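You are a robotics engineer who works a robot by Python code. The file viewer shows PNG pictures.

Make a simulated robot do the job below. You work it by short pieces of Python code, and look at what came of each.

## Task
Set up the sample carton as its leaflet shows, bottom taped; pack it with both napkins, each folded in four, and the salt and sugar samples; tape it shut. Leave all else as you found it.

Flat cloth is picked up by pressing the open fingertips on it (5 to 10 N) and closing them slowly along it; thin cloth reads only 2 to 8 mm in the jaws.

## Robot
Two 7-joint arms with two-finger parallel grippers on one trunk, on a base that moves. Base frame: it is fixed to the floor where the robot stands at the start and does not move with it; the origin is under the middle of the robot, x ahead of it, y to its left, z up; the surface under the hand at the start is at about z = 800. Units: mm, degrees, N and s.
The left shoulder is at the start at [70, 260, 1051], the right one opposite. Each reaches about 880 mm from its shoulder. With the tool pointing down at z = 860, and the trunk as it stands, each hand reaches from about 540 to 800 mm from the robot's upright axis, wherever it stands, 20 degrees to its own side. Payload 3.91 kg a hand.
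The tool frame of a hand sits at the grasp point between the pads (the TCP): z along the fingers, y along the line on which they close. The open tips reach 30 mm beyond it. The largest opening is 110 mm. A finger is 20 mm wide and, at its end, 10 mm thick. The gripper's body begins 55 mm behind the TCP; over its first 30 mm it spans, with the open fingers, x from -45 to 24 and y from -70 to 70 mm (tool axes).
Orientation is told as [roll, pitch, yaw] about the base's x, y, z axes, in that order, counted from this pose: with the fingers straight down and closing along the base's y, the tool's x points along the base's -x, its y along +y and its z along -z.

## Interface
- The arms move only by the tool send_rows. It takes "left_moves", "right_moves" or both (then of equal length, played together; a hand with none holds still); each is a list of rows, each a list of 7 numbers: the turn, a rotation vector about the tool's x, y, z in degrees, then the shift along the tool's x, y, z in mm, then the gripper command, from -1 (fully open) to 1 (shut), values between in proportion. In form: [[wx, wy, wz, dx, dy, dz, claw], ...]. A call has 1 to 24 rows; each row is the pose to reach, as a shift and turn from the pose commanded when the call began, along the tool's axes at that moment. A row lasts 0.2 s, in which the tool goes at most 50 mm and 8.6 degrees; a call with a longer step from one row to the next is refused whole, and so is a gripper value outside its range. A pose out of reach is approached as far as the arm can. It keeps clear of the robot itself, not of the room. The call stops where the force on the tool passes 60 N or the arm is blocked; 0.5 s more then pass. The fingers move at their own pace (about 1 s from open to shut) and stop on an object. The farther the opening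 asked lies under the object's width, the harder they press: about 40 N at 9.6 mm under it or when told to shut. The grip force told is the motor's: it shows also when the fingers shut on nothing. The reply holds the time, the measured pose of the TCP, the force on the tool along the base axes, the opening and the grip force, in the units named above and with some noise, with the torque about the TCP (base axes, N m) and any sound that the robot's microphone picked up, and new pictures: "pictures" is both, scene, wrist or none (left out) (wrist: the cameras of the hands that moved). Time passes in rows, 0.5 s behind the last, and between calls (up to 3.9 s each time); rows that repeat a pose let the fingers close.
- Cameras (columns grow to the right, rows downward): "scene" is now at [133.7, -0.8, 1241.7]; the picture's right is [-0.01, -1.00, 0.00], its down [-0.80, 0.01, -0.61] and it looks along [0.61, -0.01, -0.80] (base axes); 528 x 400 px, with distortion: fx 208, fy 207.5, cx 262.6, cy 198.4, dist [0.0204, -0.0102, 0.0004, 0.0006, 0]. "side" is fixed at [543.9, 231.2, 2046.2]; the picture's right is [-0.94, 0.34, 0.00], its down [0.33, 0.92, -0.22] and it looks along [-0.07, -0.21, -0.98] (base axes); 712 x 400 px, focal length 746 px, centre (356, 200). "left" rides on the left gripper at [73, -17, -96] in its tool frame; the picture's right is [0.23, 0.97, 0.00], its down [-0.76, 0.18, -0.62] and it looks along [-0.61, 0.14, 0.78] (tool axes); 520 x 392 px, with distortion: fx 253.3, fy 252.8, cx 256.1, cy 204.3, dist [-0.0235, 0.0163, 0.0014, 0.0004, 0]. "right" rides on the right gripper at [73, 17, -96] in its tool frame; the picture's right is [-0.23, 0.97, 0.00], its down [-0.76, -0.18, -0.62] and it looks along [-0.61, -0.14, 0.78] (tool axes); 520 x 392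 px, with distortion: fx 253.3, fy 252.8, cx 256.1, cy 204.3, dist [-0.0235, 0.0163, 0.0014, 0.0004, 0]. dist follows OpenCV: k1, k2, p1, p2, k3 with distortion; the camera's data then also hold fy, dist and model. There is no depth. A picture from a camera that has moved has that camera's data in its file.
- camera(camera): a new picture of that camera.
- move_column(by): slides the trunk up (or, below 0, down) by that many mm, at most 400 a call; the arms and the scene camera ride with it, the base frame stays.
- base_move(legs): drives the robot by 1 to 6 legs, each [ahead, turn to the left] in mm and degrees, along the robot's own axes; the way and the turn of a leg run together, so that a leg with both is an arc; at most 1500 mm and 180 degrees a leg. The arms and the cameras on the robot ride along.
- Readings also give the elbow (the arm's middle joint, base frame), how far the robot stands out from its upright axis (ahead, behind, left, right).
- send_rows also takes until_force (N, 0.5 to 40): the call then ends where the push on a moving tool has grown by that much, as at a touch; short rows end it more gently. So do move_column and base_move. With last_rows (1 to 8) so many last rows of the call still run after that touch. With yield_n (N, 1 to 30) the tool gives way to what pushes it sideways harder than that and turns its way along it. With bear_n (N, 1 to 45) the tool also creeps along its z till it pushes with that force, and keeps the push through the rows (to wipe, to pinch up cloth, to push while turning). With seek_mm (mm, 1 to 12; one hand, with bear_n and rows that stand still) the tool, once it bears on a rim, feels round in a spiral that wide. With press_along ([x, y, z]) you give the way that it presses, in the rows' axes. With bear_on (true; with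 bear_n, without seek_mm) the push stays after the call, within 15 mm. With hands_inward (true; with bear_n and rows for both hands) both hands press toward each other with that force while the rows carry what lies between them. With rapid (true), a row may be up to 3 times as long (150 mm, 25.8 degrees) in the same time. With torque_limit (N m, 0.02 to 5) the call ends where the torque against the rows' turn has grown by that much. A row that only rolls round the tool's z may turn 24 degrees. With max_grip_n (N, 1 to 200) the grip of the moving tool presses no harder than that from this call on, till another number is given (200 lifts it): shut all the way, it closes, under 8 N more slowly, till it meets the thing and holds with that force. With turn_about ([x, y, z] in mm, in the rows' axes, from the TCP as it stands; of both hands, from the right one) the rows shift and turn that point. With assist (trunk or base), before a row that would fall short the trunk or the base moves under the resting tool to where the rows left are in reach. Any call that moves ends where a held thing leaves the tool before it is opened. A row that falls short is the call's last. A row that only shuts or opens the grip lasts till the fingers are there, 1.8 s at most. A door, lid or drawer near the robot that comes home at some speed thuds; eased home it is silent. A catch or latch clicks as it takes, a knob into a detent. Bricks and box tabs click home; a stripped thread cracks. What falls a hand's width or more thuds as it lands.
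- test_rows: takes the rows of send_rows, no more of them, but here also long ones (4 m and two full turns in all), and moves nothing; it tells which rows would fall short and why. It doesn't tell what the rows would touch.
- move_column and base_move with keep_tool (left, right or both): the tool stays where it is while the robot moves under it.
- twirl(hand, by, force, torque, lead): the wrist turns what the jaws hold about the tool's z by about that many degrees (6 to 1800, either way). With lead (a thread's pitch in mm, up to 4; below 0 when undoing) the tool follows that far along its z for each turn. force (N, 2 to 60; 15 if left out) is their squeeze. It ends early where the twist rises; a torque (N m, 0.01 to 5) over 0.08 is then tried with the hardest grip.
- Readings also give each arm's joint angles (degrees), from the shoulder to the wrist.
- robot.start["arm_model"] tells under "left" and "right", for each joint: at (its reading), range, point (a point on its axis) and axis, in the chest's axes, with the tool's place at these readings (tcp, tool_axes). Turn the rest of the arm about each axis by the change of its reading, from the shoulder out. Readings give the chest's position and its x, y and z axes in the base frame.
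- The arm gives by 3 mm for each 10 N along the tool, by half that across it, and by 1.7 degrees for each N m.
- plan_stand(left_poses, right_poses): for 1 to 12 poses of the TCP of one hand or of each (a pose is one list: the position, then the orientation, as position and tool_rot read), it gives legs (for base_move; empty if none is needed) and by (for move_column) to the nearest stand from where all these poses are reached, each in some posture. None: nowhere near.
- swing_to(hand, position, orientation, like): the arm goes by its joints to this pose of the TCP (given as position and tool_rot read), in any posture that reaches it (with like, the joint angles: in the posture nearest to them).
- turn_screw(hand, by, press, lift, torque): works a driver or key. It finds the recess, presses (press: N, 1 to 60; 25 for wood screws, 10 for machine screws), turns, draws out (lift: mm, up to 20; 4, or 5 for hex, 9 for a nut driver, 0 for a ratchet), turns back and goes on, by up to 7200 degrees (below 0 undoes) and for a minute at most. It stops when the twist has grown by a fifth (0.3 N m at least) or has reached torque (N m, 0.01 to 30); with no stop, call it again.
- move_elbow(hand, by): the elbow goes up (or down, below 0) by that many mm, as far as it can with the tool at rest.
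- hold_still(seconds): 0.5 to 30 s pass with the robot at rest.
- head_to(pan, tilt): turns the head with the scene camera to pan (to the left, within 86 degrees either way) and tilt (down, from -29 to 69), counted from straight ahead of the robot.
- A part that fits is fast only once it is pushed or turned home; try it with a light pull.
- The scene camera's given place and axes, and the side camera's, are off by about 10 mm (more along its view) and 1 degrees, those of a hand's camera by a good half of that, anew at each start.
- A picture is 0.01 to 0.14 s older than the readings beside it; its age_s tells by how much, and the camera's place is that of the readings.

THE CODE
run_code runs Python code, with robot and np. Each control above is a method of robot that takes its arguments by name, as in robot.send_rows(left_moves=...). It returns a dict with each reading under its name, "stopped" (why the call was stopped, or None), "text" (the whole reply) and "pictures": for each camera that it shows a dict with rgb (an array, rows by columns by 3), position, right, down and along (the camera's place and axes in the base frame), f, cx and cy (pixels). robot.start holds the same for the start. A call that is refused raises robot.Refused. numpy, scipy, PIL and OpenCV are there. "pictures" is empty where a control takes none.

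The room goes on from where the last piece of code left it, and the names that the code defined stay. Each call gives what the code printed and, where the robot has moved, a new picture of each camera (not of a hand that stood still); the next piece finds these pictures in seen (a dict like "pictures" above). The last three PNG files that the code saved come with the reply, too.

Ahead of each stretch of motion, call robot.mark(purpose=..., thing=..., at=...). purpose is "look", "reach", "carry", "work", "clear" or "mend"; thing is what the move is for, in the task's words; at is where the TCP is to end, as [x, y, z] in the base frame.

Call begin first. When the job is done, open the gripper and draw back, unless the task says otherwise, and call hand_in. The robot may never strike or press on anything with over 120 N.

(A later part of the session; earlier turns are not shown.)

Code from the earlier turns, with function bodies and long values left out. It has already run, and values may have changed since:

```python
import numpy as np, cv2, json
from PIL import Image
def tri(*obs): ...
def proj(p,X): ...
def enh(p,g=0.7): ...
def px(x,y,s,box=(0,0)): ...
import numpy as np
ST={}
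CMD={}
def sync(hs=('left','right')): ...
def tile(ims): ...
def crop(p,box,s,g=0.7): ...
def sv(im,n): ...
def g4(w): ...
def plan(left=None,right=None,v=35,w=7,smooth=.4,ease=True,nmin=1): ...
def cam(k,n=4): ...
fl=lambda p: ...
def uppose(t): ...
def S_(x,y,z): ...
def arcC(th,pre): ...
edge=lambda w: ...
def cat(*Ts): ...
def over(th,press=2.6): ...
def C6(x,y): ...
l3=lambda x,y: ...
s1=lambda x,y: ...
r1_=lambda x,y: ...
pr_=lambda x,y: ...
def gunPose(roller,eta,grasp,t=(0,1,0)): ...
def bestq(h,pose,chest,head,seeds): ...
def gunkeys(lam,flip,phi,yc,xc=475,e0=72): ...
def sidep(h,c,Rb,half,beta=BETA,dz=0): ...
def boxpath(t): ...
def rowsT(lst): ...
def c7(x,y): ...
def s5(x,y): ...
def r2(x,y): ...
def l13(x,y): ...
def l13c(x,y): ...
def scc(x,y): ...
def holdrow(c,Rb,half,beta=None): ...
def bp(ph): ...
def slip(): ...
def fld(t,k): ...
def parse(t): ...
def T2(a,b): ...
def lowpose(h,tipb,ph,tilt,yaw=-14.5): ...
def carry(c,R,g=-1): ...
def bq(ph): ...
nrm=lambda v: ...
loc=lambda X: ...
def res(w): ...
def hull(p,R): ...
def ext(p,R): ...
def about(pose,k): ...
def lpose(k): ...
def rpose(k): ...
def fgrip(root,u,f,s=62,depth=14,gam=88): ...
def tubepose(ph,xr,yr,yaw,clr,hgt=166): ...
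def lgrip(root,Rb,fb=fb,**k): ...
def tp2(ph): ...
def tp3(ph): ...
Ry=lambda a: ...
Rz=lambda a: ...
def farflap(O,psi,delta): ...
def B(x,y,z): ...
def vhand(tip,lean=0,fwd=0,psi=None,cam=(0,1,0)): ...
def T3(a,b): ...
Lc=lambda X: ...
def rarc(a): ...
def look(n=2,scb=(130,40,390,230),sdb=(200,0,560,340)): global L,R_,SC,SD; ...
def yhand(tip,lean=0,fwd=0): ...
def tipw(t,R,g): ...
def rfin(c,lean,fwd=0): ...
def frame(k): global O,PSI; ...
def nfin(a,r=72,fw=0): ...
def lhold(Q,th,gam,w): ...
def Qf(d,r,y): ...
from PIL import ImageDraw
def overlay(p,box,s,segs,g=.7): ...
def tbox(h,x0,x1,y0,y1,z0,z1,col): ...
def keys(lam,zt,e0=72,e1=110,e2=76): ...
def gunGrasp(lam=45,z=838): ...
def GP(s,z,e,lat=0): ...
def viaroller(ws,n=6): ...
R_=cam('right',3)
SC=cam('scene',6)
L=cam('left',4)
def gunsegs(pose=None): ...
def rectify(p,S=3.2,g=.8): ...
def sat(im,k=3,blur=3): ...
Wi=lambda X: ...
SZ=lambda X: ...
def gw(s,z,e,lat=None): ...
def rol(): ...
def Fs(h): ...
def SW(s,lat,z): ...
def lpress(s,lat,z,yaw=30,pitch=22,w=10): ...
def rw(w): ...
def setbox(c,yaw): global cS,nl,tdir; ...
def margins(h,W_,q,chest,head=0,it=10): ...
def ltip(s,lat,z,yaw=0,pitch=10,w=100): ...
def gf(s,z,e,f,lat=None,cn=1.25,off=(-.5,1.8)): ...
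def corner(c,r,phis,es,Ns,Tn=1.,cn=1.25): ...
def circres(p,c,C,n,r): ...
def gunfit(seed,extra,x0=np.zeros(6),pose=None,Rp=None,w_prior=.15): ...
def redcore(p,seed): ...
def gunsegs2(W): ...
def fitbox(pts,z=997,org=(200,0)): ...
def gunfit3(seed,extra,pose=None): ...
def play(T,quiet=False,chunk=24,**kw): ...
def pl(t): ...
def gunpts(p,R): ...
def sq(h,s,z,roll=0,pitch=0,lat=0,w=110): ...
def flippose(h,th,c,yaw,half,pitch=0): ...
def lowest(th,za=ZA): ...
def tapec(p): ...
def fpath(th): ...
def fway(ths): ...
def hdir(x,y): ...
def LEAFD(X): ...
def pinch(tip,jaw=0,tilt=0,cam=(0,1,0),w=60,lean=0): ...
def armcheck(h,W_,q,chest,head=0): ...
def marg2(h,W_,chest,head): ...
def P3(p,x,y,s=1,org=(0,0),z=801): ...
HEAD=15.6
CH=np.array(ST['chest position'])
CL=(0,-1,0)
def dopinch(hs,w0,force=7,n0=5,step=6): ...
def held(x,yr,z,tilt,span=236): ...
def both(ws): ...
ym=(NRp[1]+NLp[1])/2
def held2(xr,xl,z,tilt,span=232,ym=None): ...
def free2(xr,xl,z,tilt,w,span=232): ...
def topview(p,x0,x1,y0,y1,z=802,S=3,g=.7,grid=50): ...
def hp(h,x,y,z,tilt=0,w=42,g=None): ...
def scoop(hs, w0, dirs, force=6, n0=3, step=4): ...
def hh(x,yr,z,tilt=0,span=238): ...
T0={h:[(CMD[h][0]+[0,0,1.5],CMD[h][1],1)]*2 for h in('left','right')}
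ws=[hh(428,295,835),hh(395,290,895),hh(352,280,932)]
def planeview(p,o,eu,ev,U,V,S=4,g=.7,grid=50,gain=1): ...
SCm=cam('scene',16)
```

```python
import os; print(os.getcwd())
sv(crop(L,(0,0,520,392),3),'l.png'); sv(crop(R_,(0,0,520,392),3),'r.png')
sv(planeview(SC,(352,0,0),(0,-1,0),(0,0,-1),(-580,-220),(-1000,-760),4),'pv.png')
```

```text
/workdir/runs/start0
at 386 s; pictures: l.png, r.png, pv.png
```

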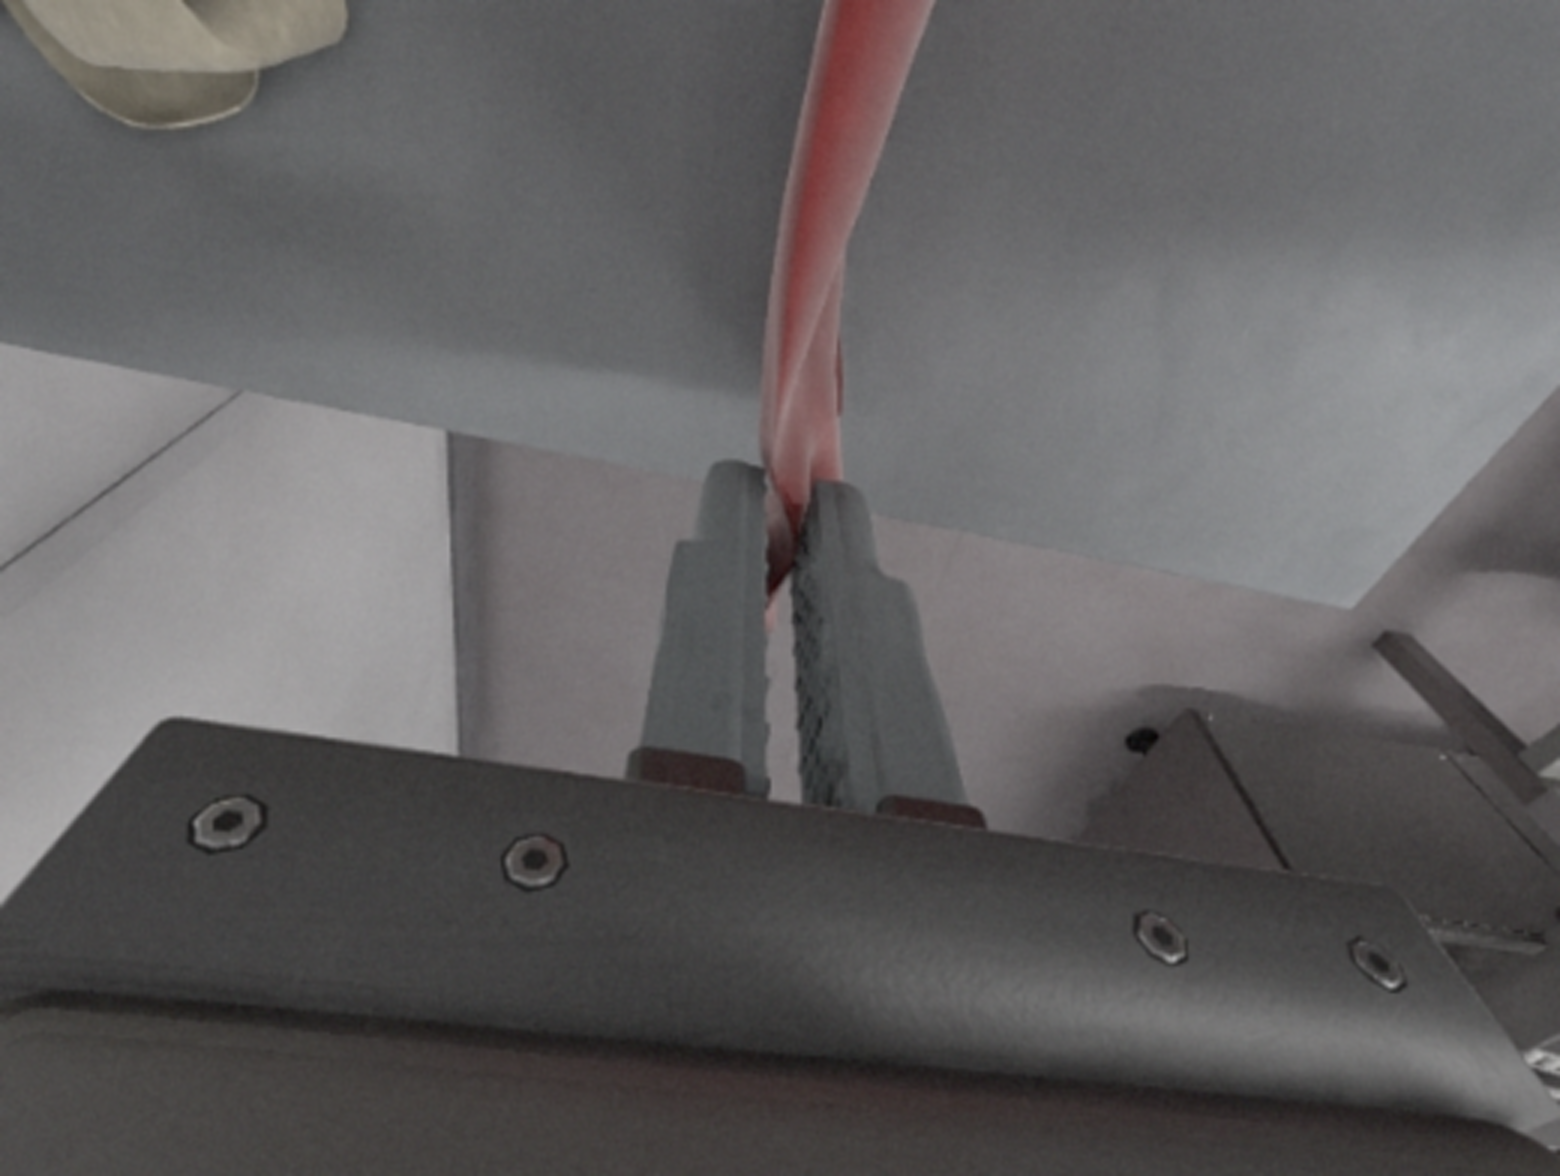

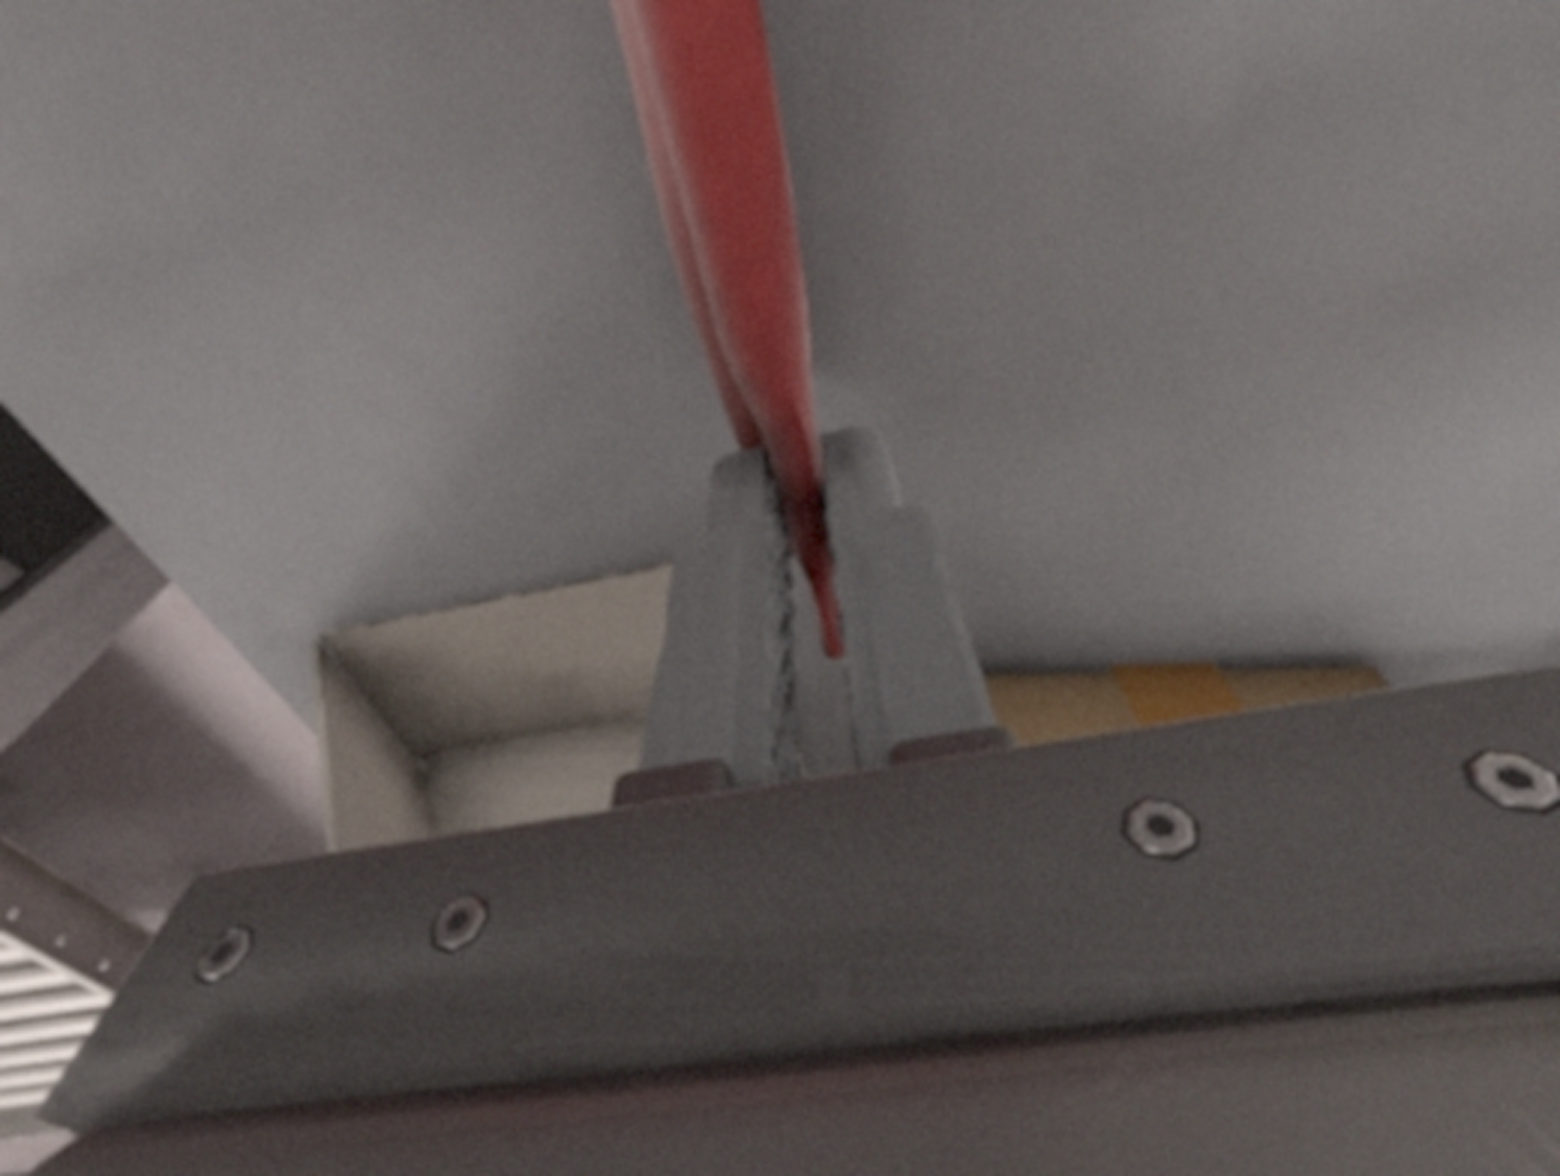

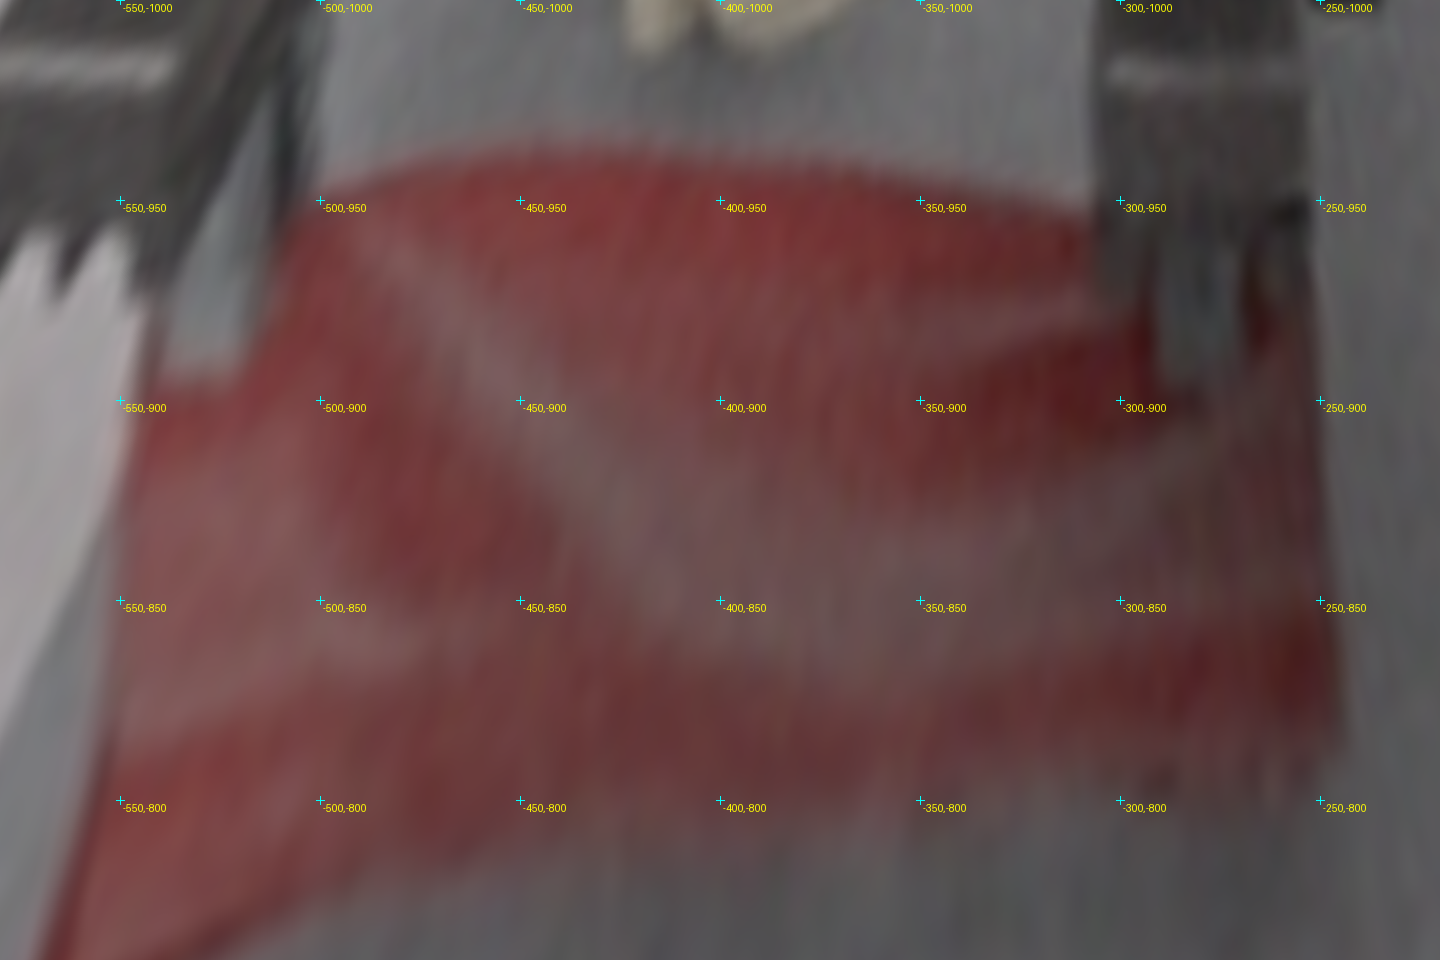

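```python
print(tri((SC,*px(583,757,5,(100,40))),(L,*px(841,414,3))))
print(tri((SC,*px(1015,808,5,(100,40))),(R_,*px(748,447,3))))
for u,v in [(820,617),(745,608),(878,603),(735,545),(905,580)]: print(P3(SC,u,v,5,(100,40),803))
for tilt in(0,-15,-25,-35):
  for x in (325,435):
    w=hh(x,280,810,tilt)
    print(tilt,x,[margins(h,[w[h]],np.array(ST[h+'_joint angles']),CH,HEAD) for h in w])
```

```text
(array([320.5, 546.8, 804.4]), [0.5, 0.5])
(array([334.3, 247.7, 849.5]), [4.4, 4.4])
[482.3 414.4 803. ]
[475.7 472.5 803. ]
[506.3 374.6 803. ]
[532.2 498.  803. ]
[533.  359.5 803. ]
0 325 [[20], [22]]
0 435 [[21], [22]]
-15 325 [[23], [19]]
-15 435 [[21], [11]]
-25 325 [[23], [18]]
-25 435 [[20], [-34]]
-35 325 [[23], [3]]
-35 435 [[6], [-80]]
at 386 s; pictures: none, as the robot has not moved
```

```python
robot.mark(purpose='work',thing='red napkin',at=[444,280,837])
Wr=[hp('right',343,280,918,0,g=1),hp('right',352,280,895,-3,g=1),hp('right',385,280,856,-8,g=1),hp('right',420,280,822,-13,g=1),hp('right',438,280,808,-15,g=1)]
Wl=[hp('left',353,518,920,0,g=1),hp('left',364,518,898,-3,g=1),hp('left',395,518,857,-8,g=1),hp('left',429,518,822,-13,g=1),hp('left',445,518,808,-15,g=1)]
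T=plan(left=Wl,right=Wr,v=16)
print(len(T['left']))
r=play(T)
robot.mark(purpose='clear',thing='red napkin',at=[440,280,950])
Wr=[hp('right',446,280,813,-14,w=26),hp('right',458,280,830,-10,w=32),hp('right',462,280,865,-4,w=36),hp('right',440,275,930,0,w=44)]
Wl=[hp('left',453,518,813,-14,w=26),hp('left',463,520,832,-10,w=32),hp('left',465,524,868,-4,w=36),hp('left',445,535,940,0,w=44)]
T=cat({'left':[Wl[0]]*3,'right':[Wr[0]]*3})
r=play(T)
T=plan(left=Wl[1:],right=Wr[1:],v=25); r=play(T)
look(scb=(100,40,420,260))
sv(topview(SC,270,560,200,600,S=3.5),'tv.png')
```

```text
13
NOTE ['stops so far: 1, the hardest at 67 N']
stopped: None | clock 388.7
L [452.2, 519.2, 834.3] [15.0, -0.1, 89.9] F [0.9, 0.4, 0.4] M [-0.12, 0.11, 0.04] w 8.0 9.4 q [79, -13, -142, 30, -65, 43, -144]
R [445.8, 279.9, 834.9] [-15.0, -0.2, -89.8] F [-0.1, 0.7, 0.2] M [-0.01, -0.03, 0.0] w 8.6 11.1 q [84, 8, -124, 72, -57, 20, -98]
NOTE ['left_mean force: [0.67, 0.58, 0.27]', 'right_mean force: [0.26, 0.3, 0.06]', 'stops so far: 1, the hardest at 67 N']
stopped: None | clock 389.5
L [460.1, 519.4, 839.1] [14.3, -0.2, 90.0] F [0.4, 0.9, 0.3] M [-0.11, 0.04, 0.05] w 25.9 0.0 q [79, -14, -144, 29, -64, 45, -144]
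R [453.1, 279.2, 839.7] [-14.5, -0.1, -89.9] F [0.0, 0.4, -0.1] M [-0.06, -0.01, 0.02] w 25.6 0.1 q [85, 8, -124, 71, -57, 20, -98]
NOTE ['stops so far: 1, the hardest at 67 N']
stopped: None | clock 391.4
L [444.6, 535.6, 967.4] [0.1, -0.3, 90.0] F [0.8, 0.3, 0.2] M [-0.04, 0.11, 0.03] w 44.0 0.0 q [95, 11, -112, 78, -71, 9, -128]
R [440.5, 274.6, 958.1] [-0.2, 0.0, -90.0] F [0.1, 0.0, -0.4] M [0.01, 0.02, -0.01] w 44.0 0.1 q [99, 14, -118, 99, -64, 5, -80]
at 391 s; pictures: scene, right, left, side, sc.png, sd.png, tv.png
```

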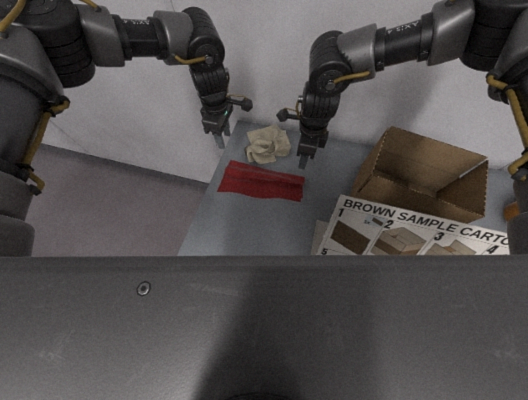

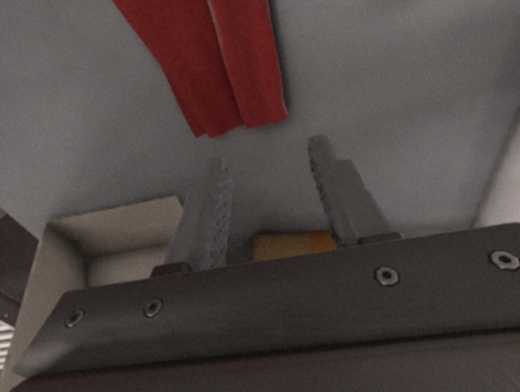

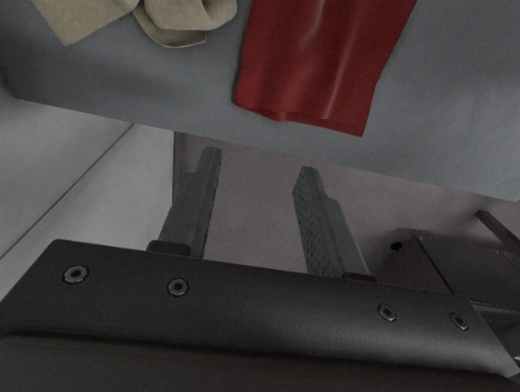

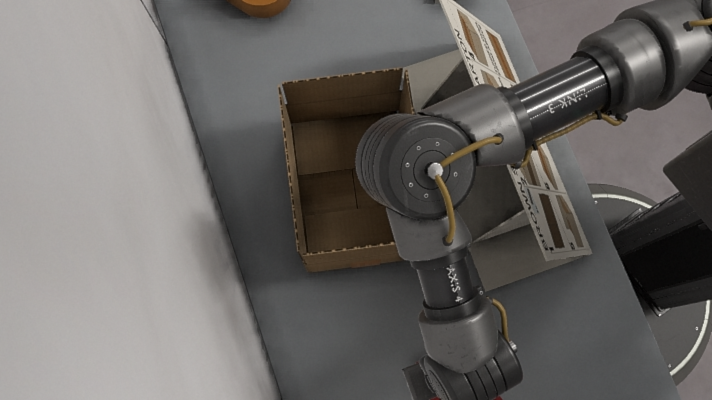

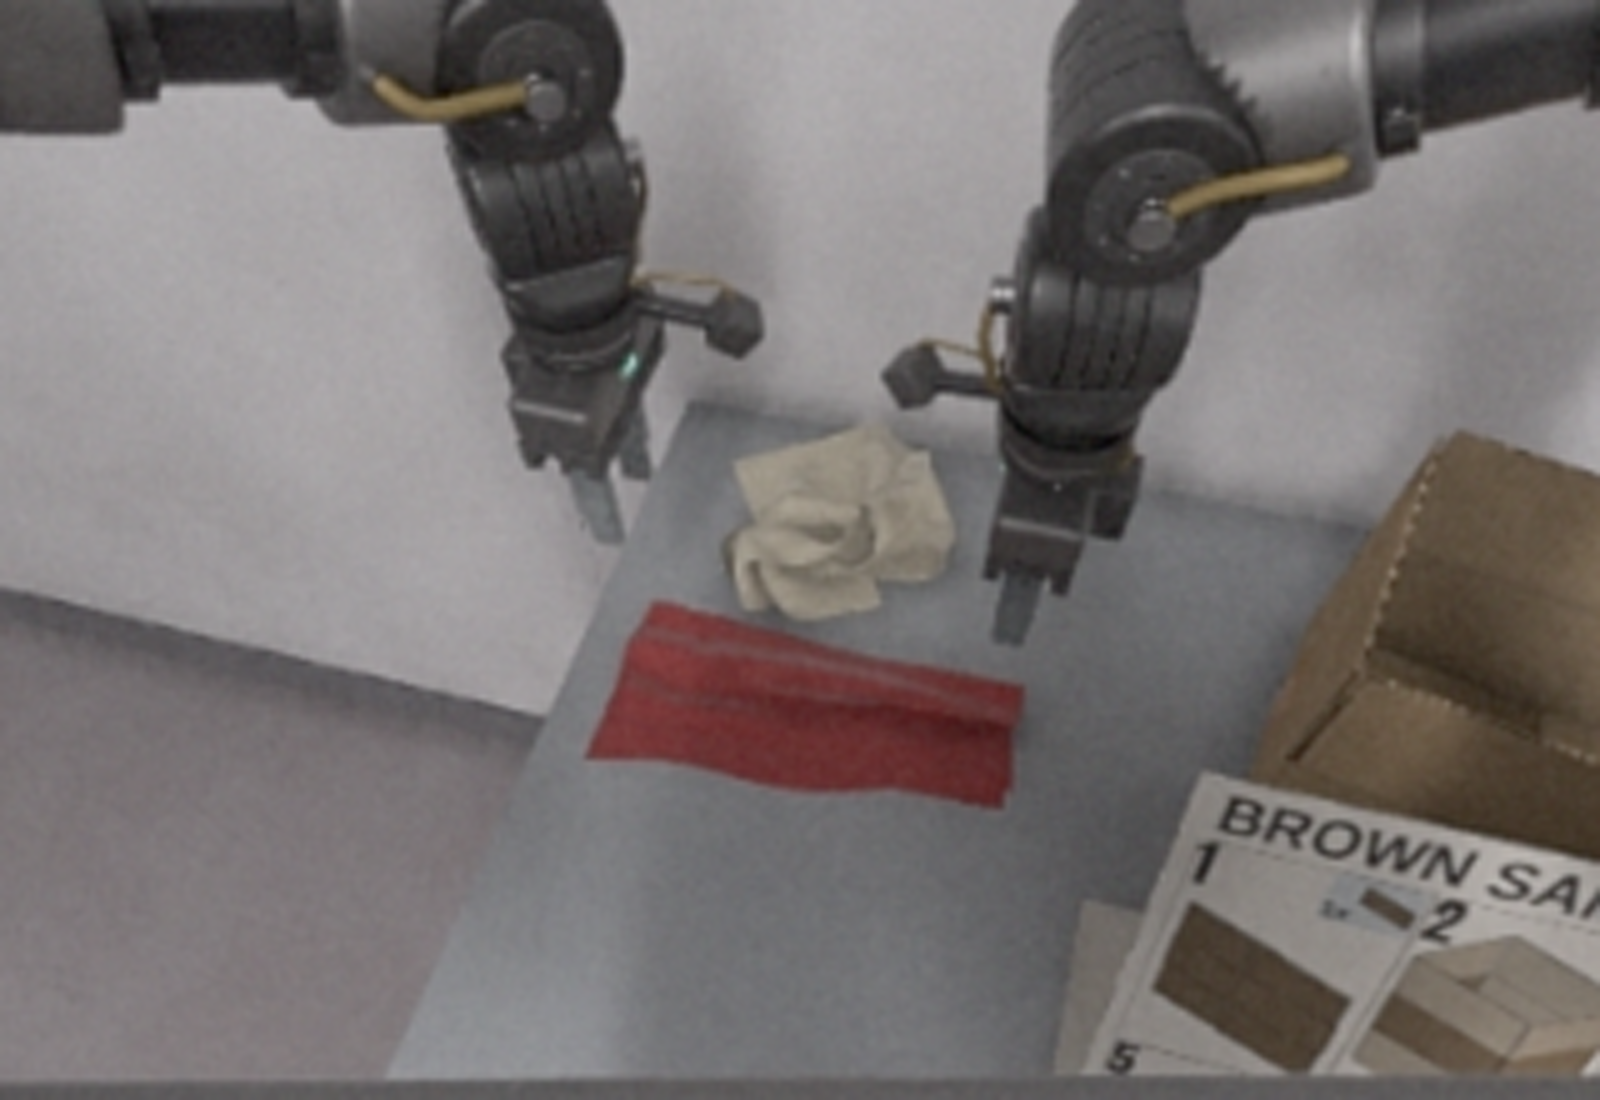

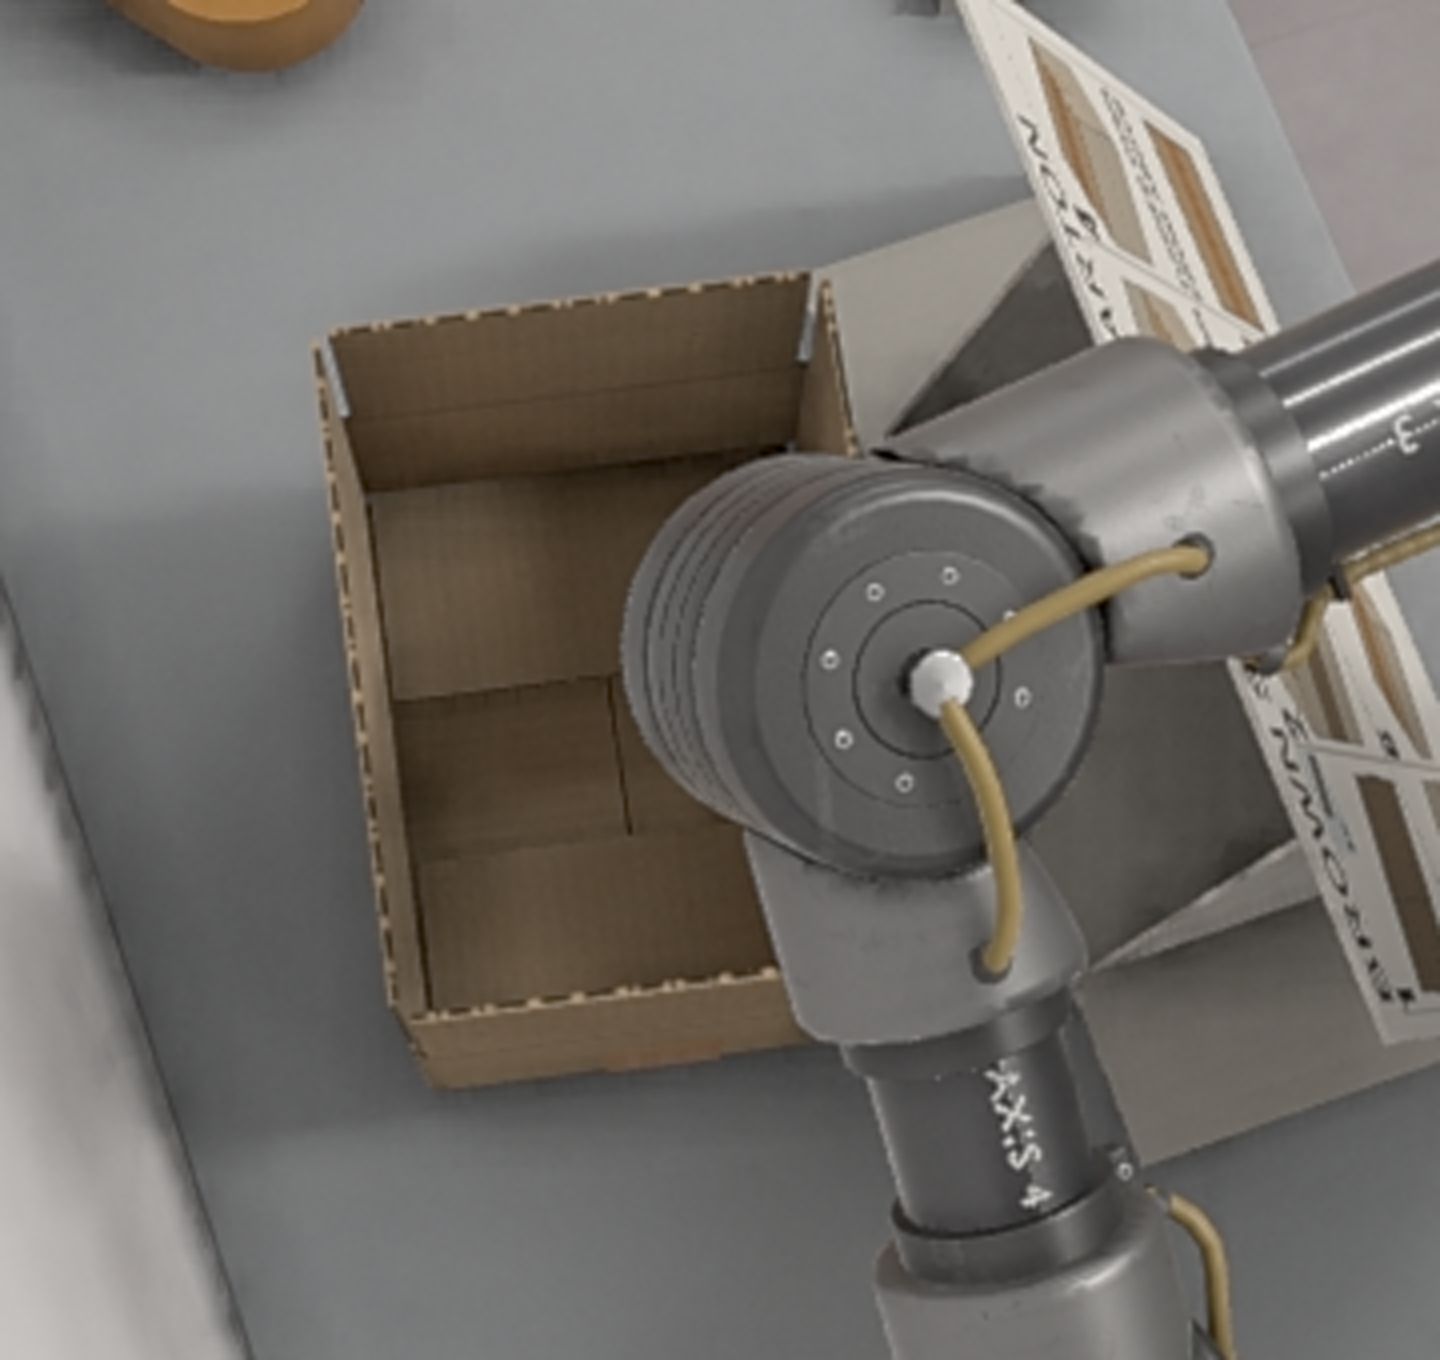

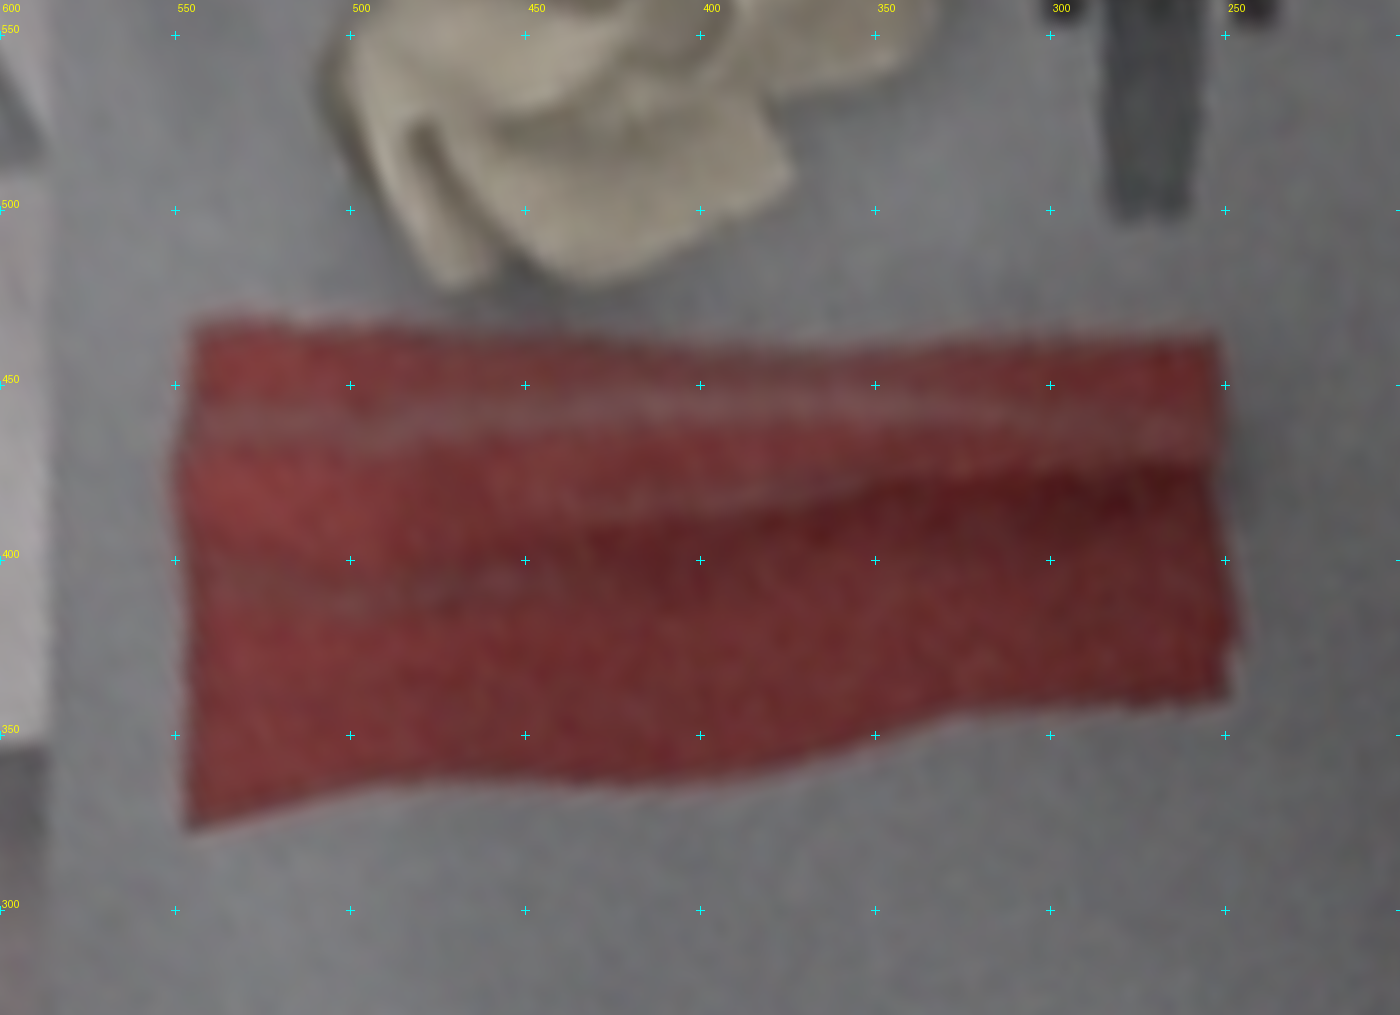

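```python
R_=cam('right',6);L=cam('left',6)
sv(crop(R_,(100,0,320,160),7,.6),'r.png'); sv(crop(L,(210,0,430,160),7,.6),'l.png')
sv(tile([topview(L,300,490,430,570,S=5,g=.6),topview(R_,300,490,230,370,S=5,g=.6)]),'tv.png')
```

```text
at 391 s; pictures: r.png, l.png, tv.png
```

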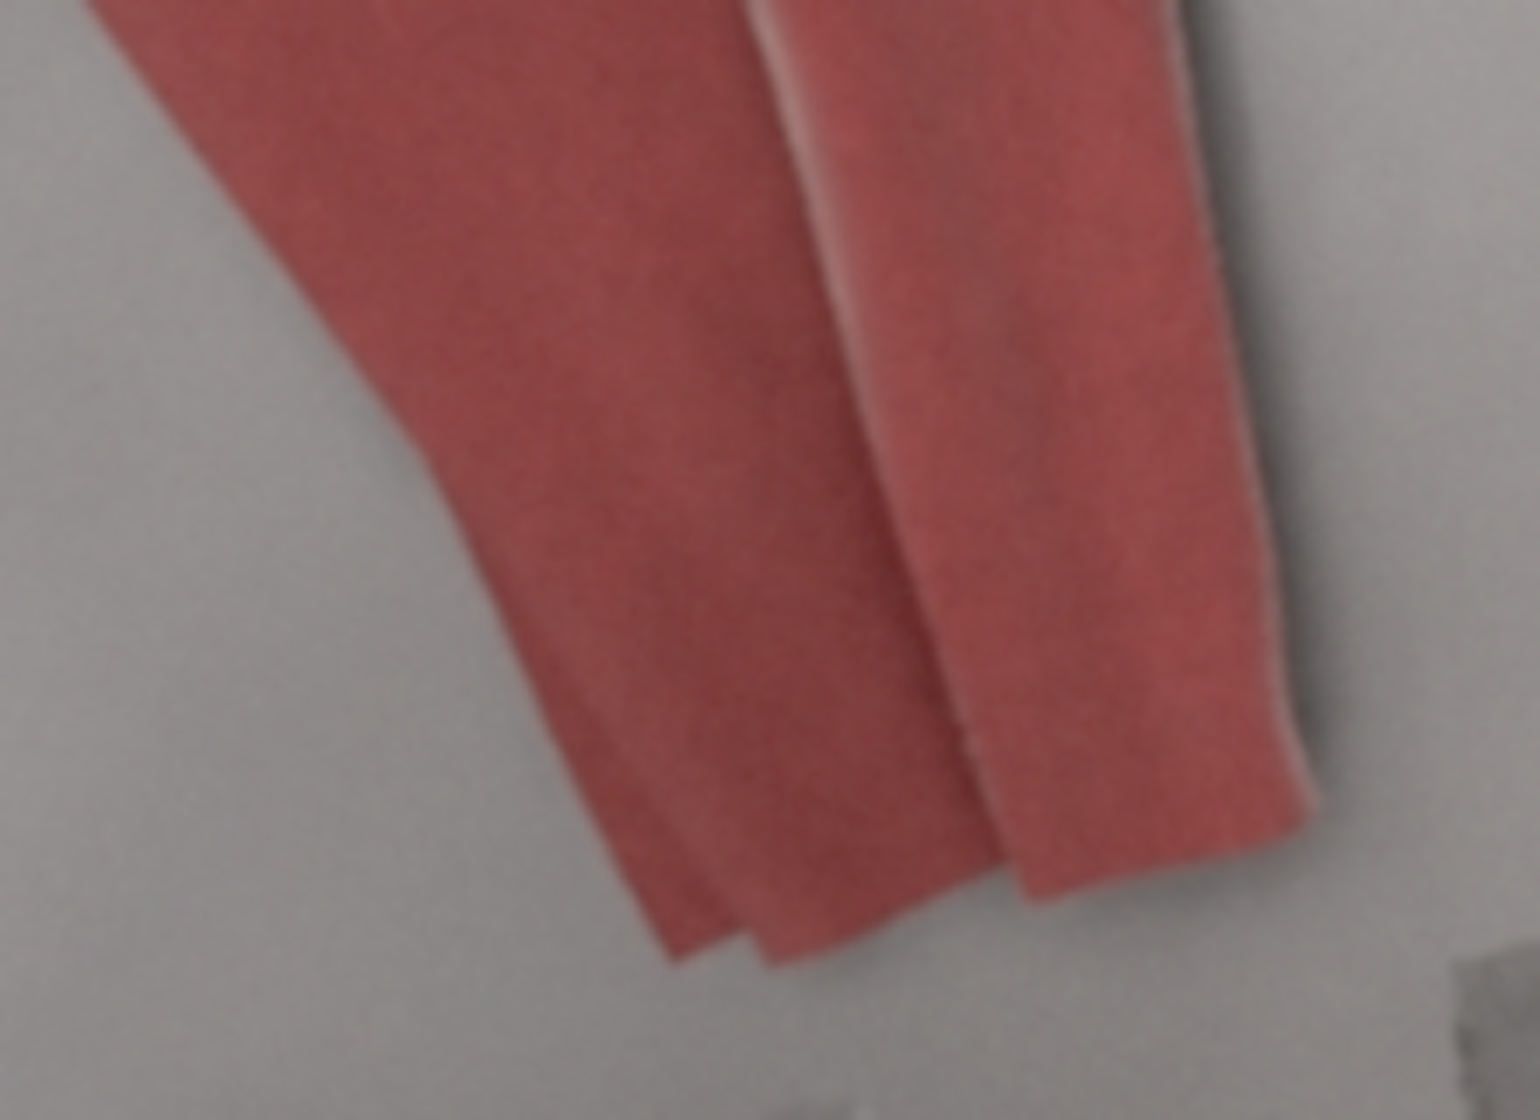

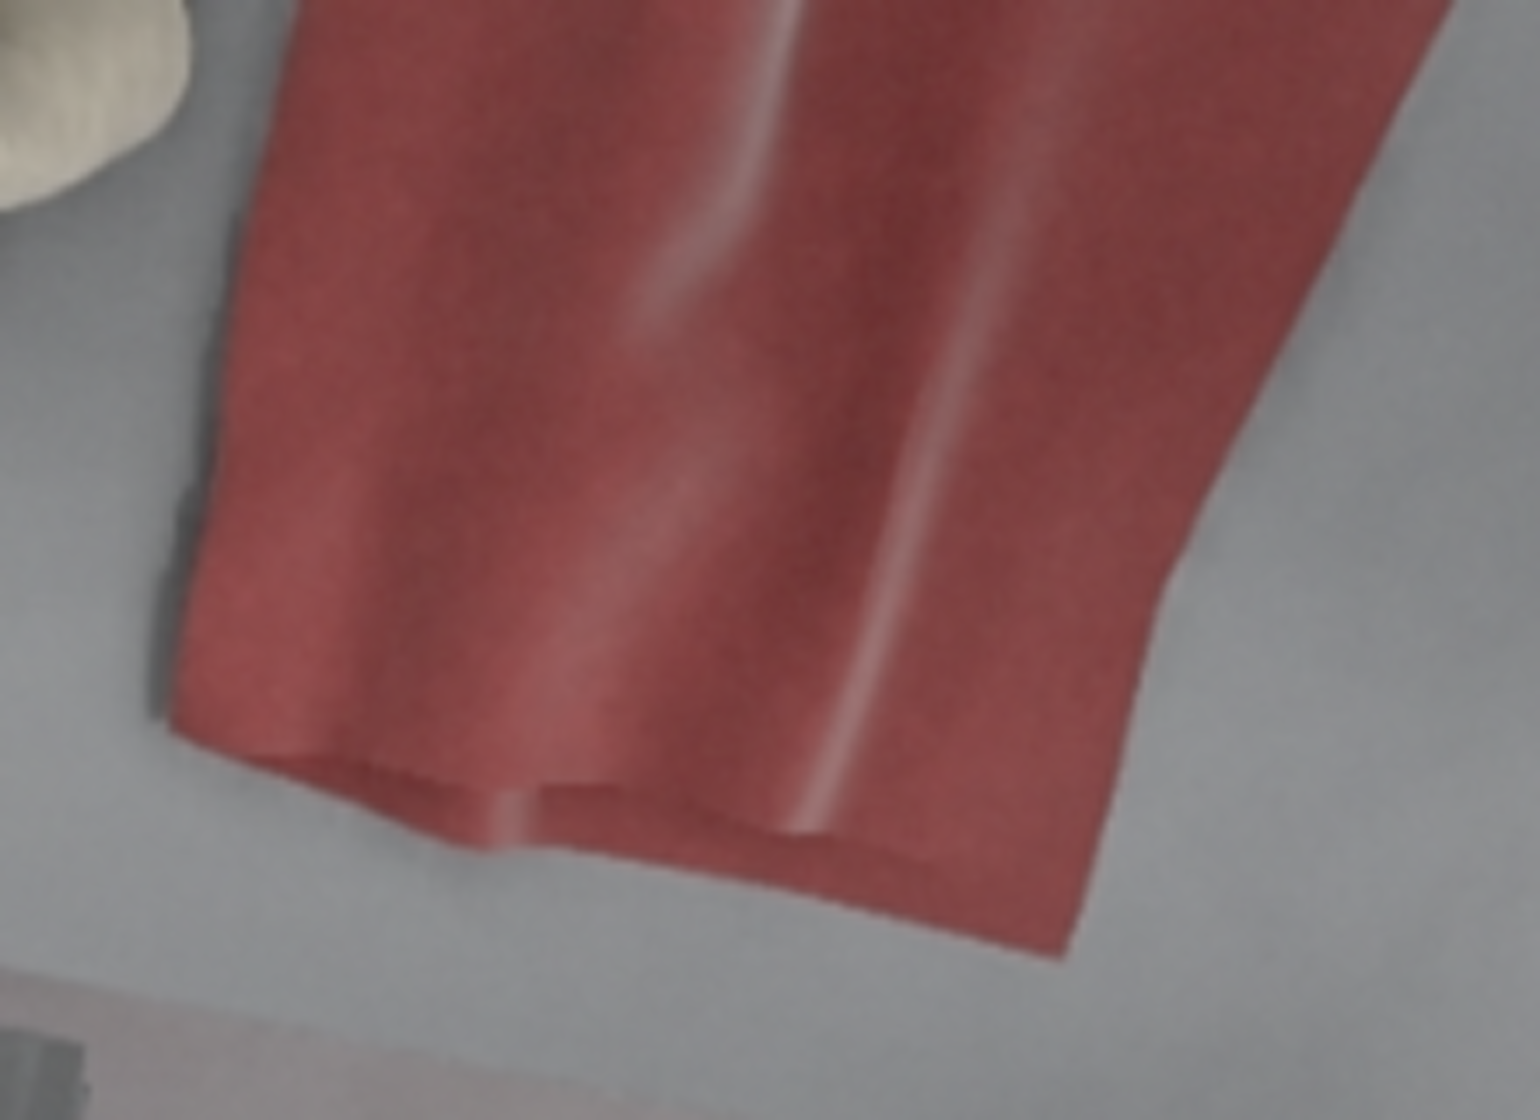

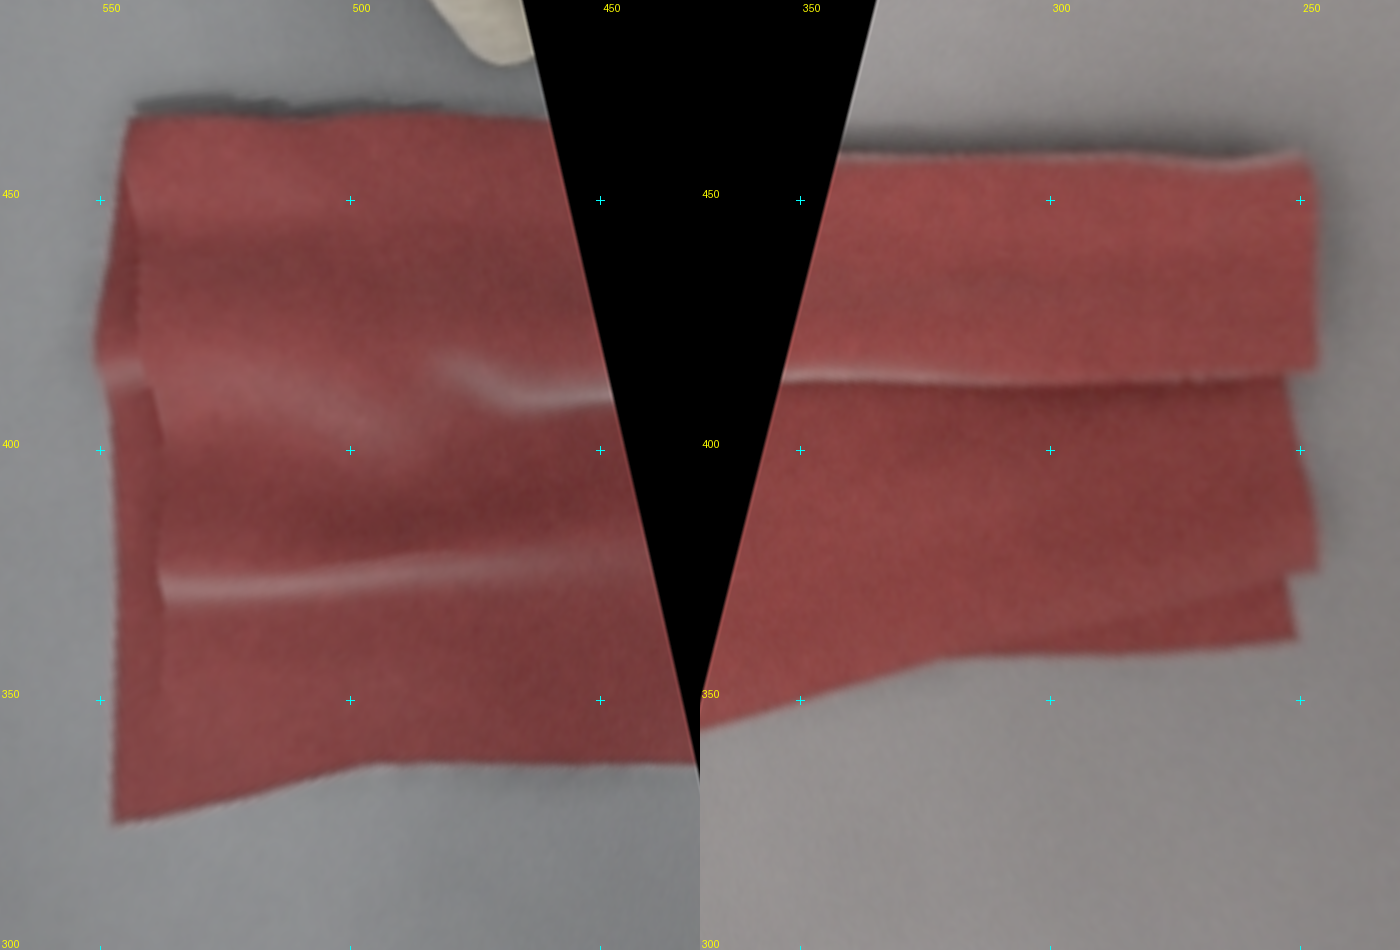

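```python
robot.mark(purpose='work',thing='red napkin',at=[395,273,832])
Wr=[hp('right',424,273,860,0,w=55),hp('right',418,273,810,0,w=55)]
Wl=[hp('left',440,590,955,0,w=44),hp('left',440,630,965,0,w=44)]
r=play(plan(left=Wl,right=Wr,v=25))
p,R=CMD['right']; rows=[(p,R,g4(55))]*3
for k in range(1,9): rows.append((p+np.array([-2.8*k,0,0]),R,g4(55+5.6*k)))
rows+=[rows[-1]]
r=play({'right':rows},bear_n=4)
sync(['right'])
p,R=CMD['right']
Rm=lambda x,y,z,w,yaw=0,tilt=0: pinch((x,y,z),jaw=yaw,tilt=tilt,cam=(1,0,0),w=w)
q=np.array(ST['right_joint angles'])
print(margins('right',[Rm(392,397,900,44,30),Rm(392,397,880,44),Rm(392,397,803,44),Rm(392,380,1000,44),Rm(420,200,1170,44,-5)],q,CH,HEAD))
```

```text
NOTE ['stops so far: 1, the hardest at 67 N']
stopped: None | clock 393.3
L [439.1, 631.4, 993.0] [0.1, -0.3, 90.0] F [0.6, 0.5, -0.1] M [-0.08, 0.09, 0.01] w 44.0 0.0 q [99, 21, -114, 78, -72, 12, -138]
R [417.5, 272.8, 837.8] [0.1, -0.1, -90.0] F [0.0, 0.0, 0.6] M [0.01, 0.0, 0.0] w 55.0 0.0 q [85, 11, -122, 92, -57, -6, -84]
NOTE ['stops so far: 1, the hardest at 67 N']
stopped: None | clock 395.9
R [396.7, 272.8, 832.7] [0.1, -0.5, -90.0] F [1.0, 0.3, 4.3] M [-0.09, -0.21, 0.0] w 99.4 0.7 q [84, 11, -122, 95, -58, -9, -81]
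[18, 18, 18, 22, 19]
at 396 s; pictures: scene, right, left, side
```

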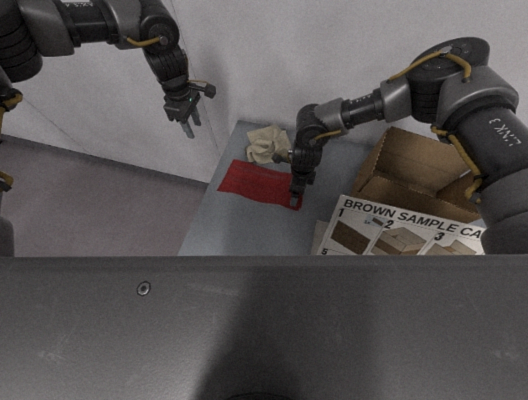

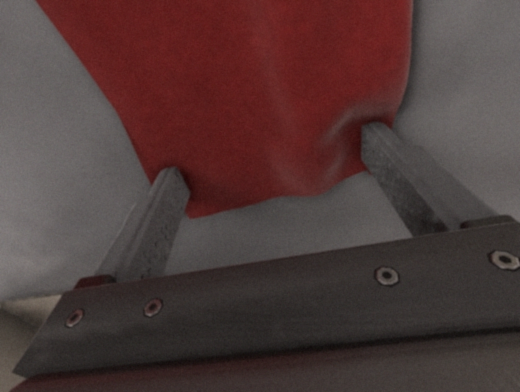

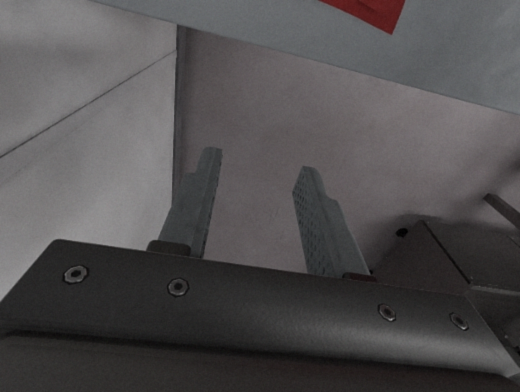

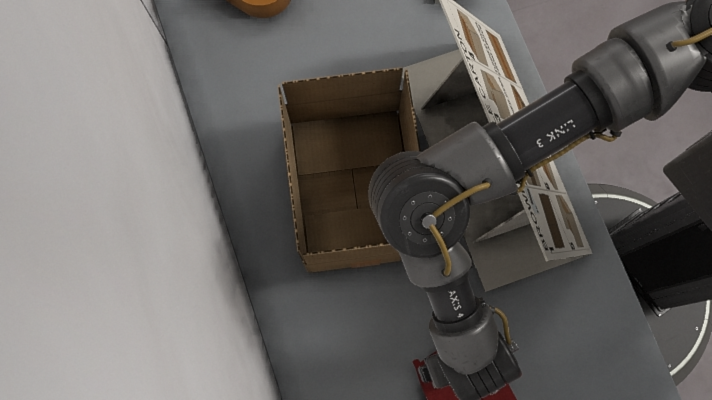

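```python
robot.mark(purpose='reach',thing='red napkin',at=[395,397,900])
Wr=[hp('right',396,273,825,0,w=98),Rm(396,300,865,80,72),Rm(395,360,885,55,30),Rm(395,397,868,44,0)]
T=plan(right=Wr,v=30,w=8); print(len(T['right']))
r=play(T)
look(scb=(100,40,420,260))
sv(topview(SC,270,560,200,600,S=3.5),'tv.png')
sv(topview(R_,300,490,230,570,S=4.5,g=.6),'tr.png')
```

```text
14
NOTE ['stops so far: 1, the hardest at 67 N']
stopped: None | clock 399.2
R [394.5, 396.6, 897.5] [-0.3, -0.3, 179.6] F [-0.2, 0.4, -0.1] M [-0.08, -0.03, 0.0] w 44.5 0.0 q [85, -3, -108, 80, -71, -2, 9]
at 399 s; pictures: scene, right, side, sd.png, tv.png, tr.png
```

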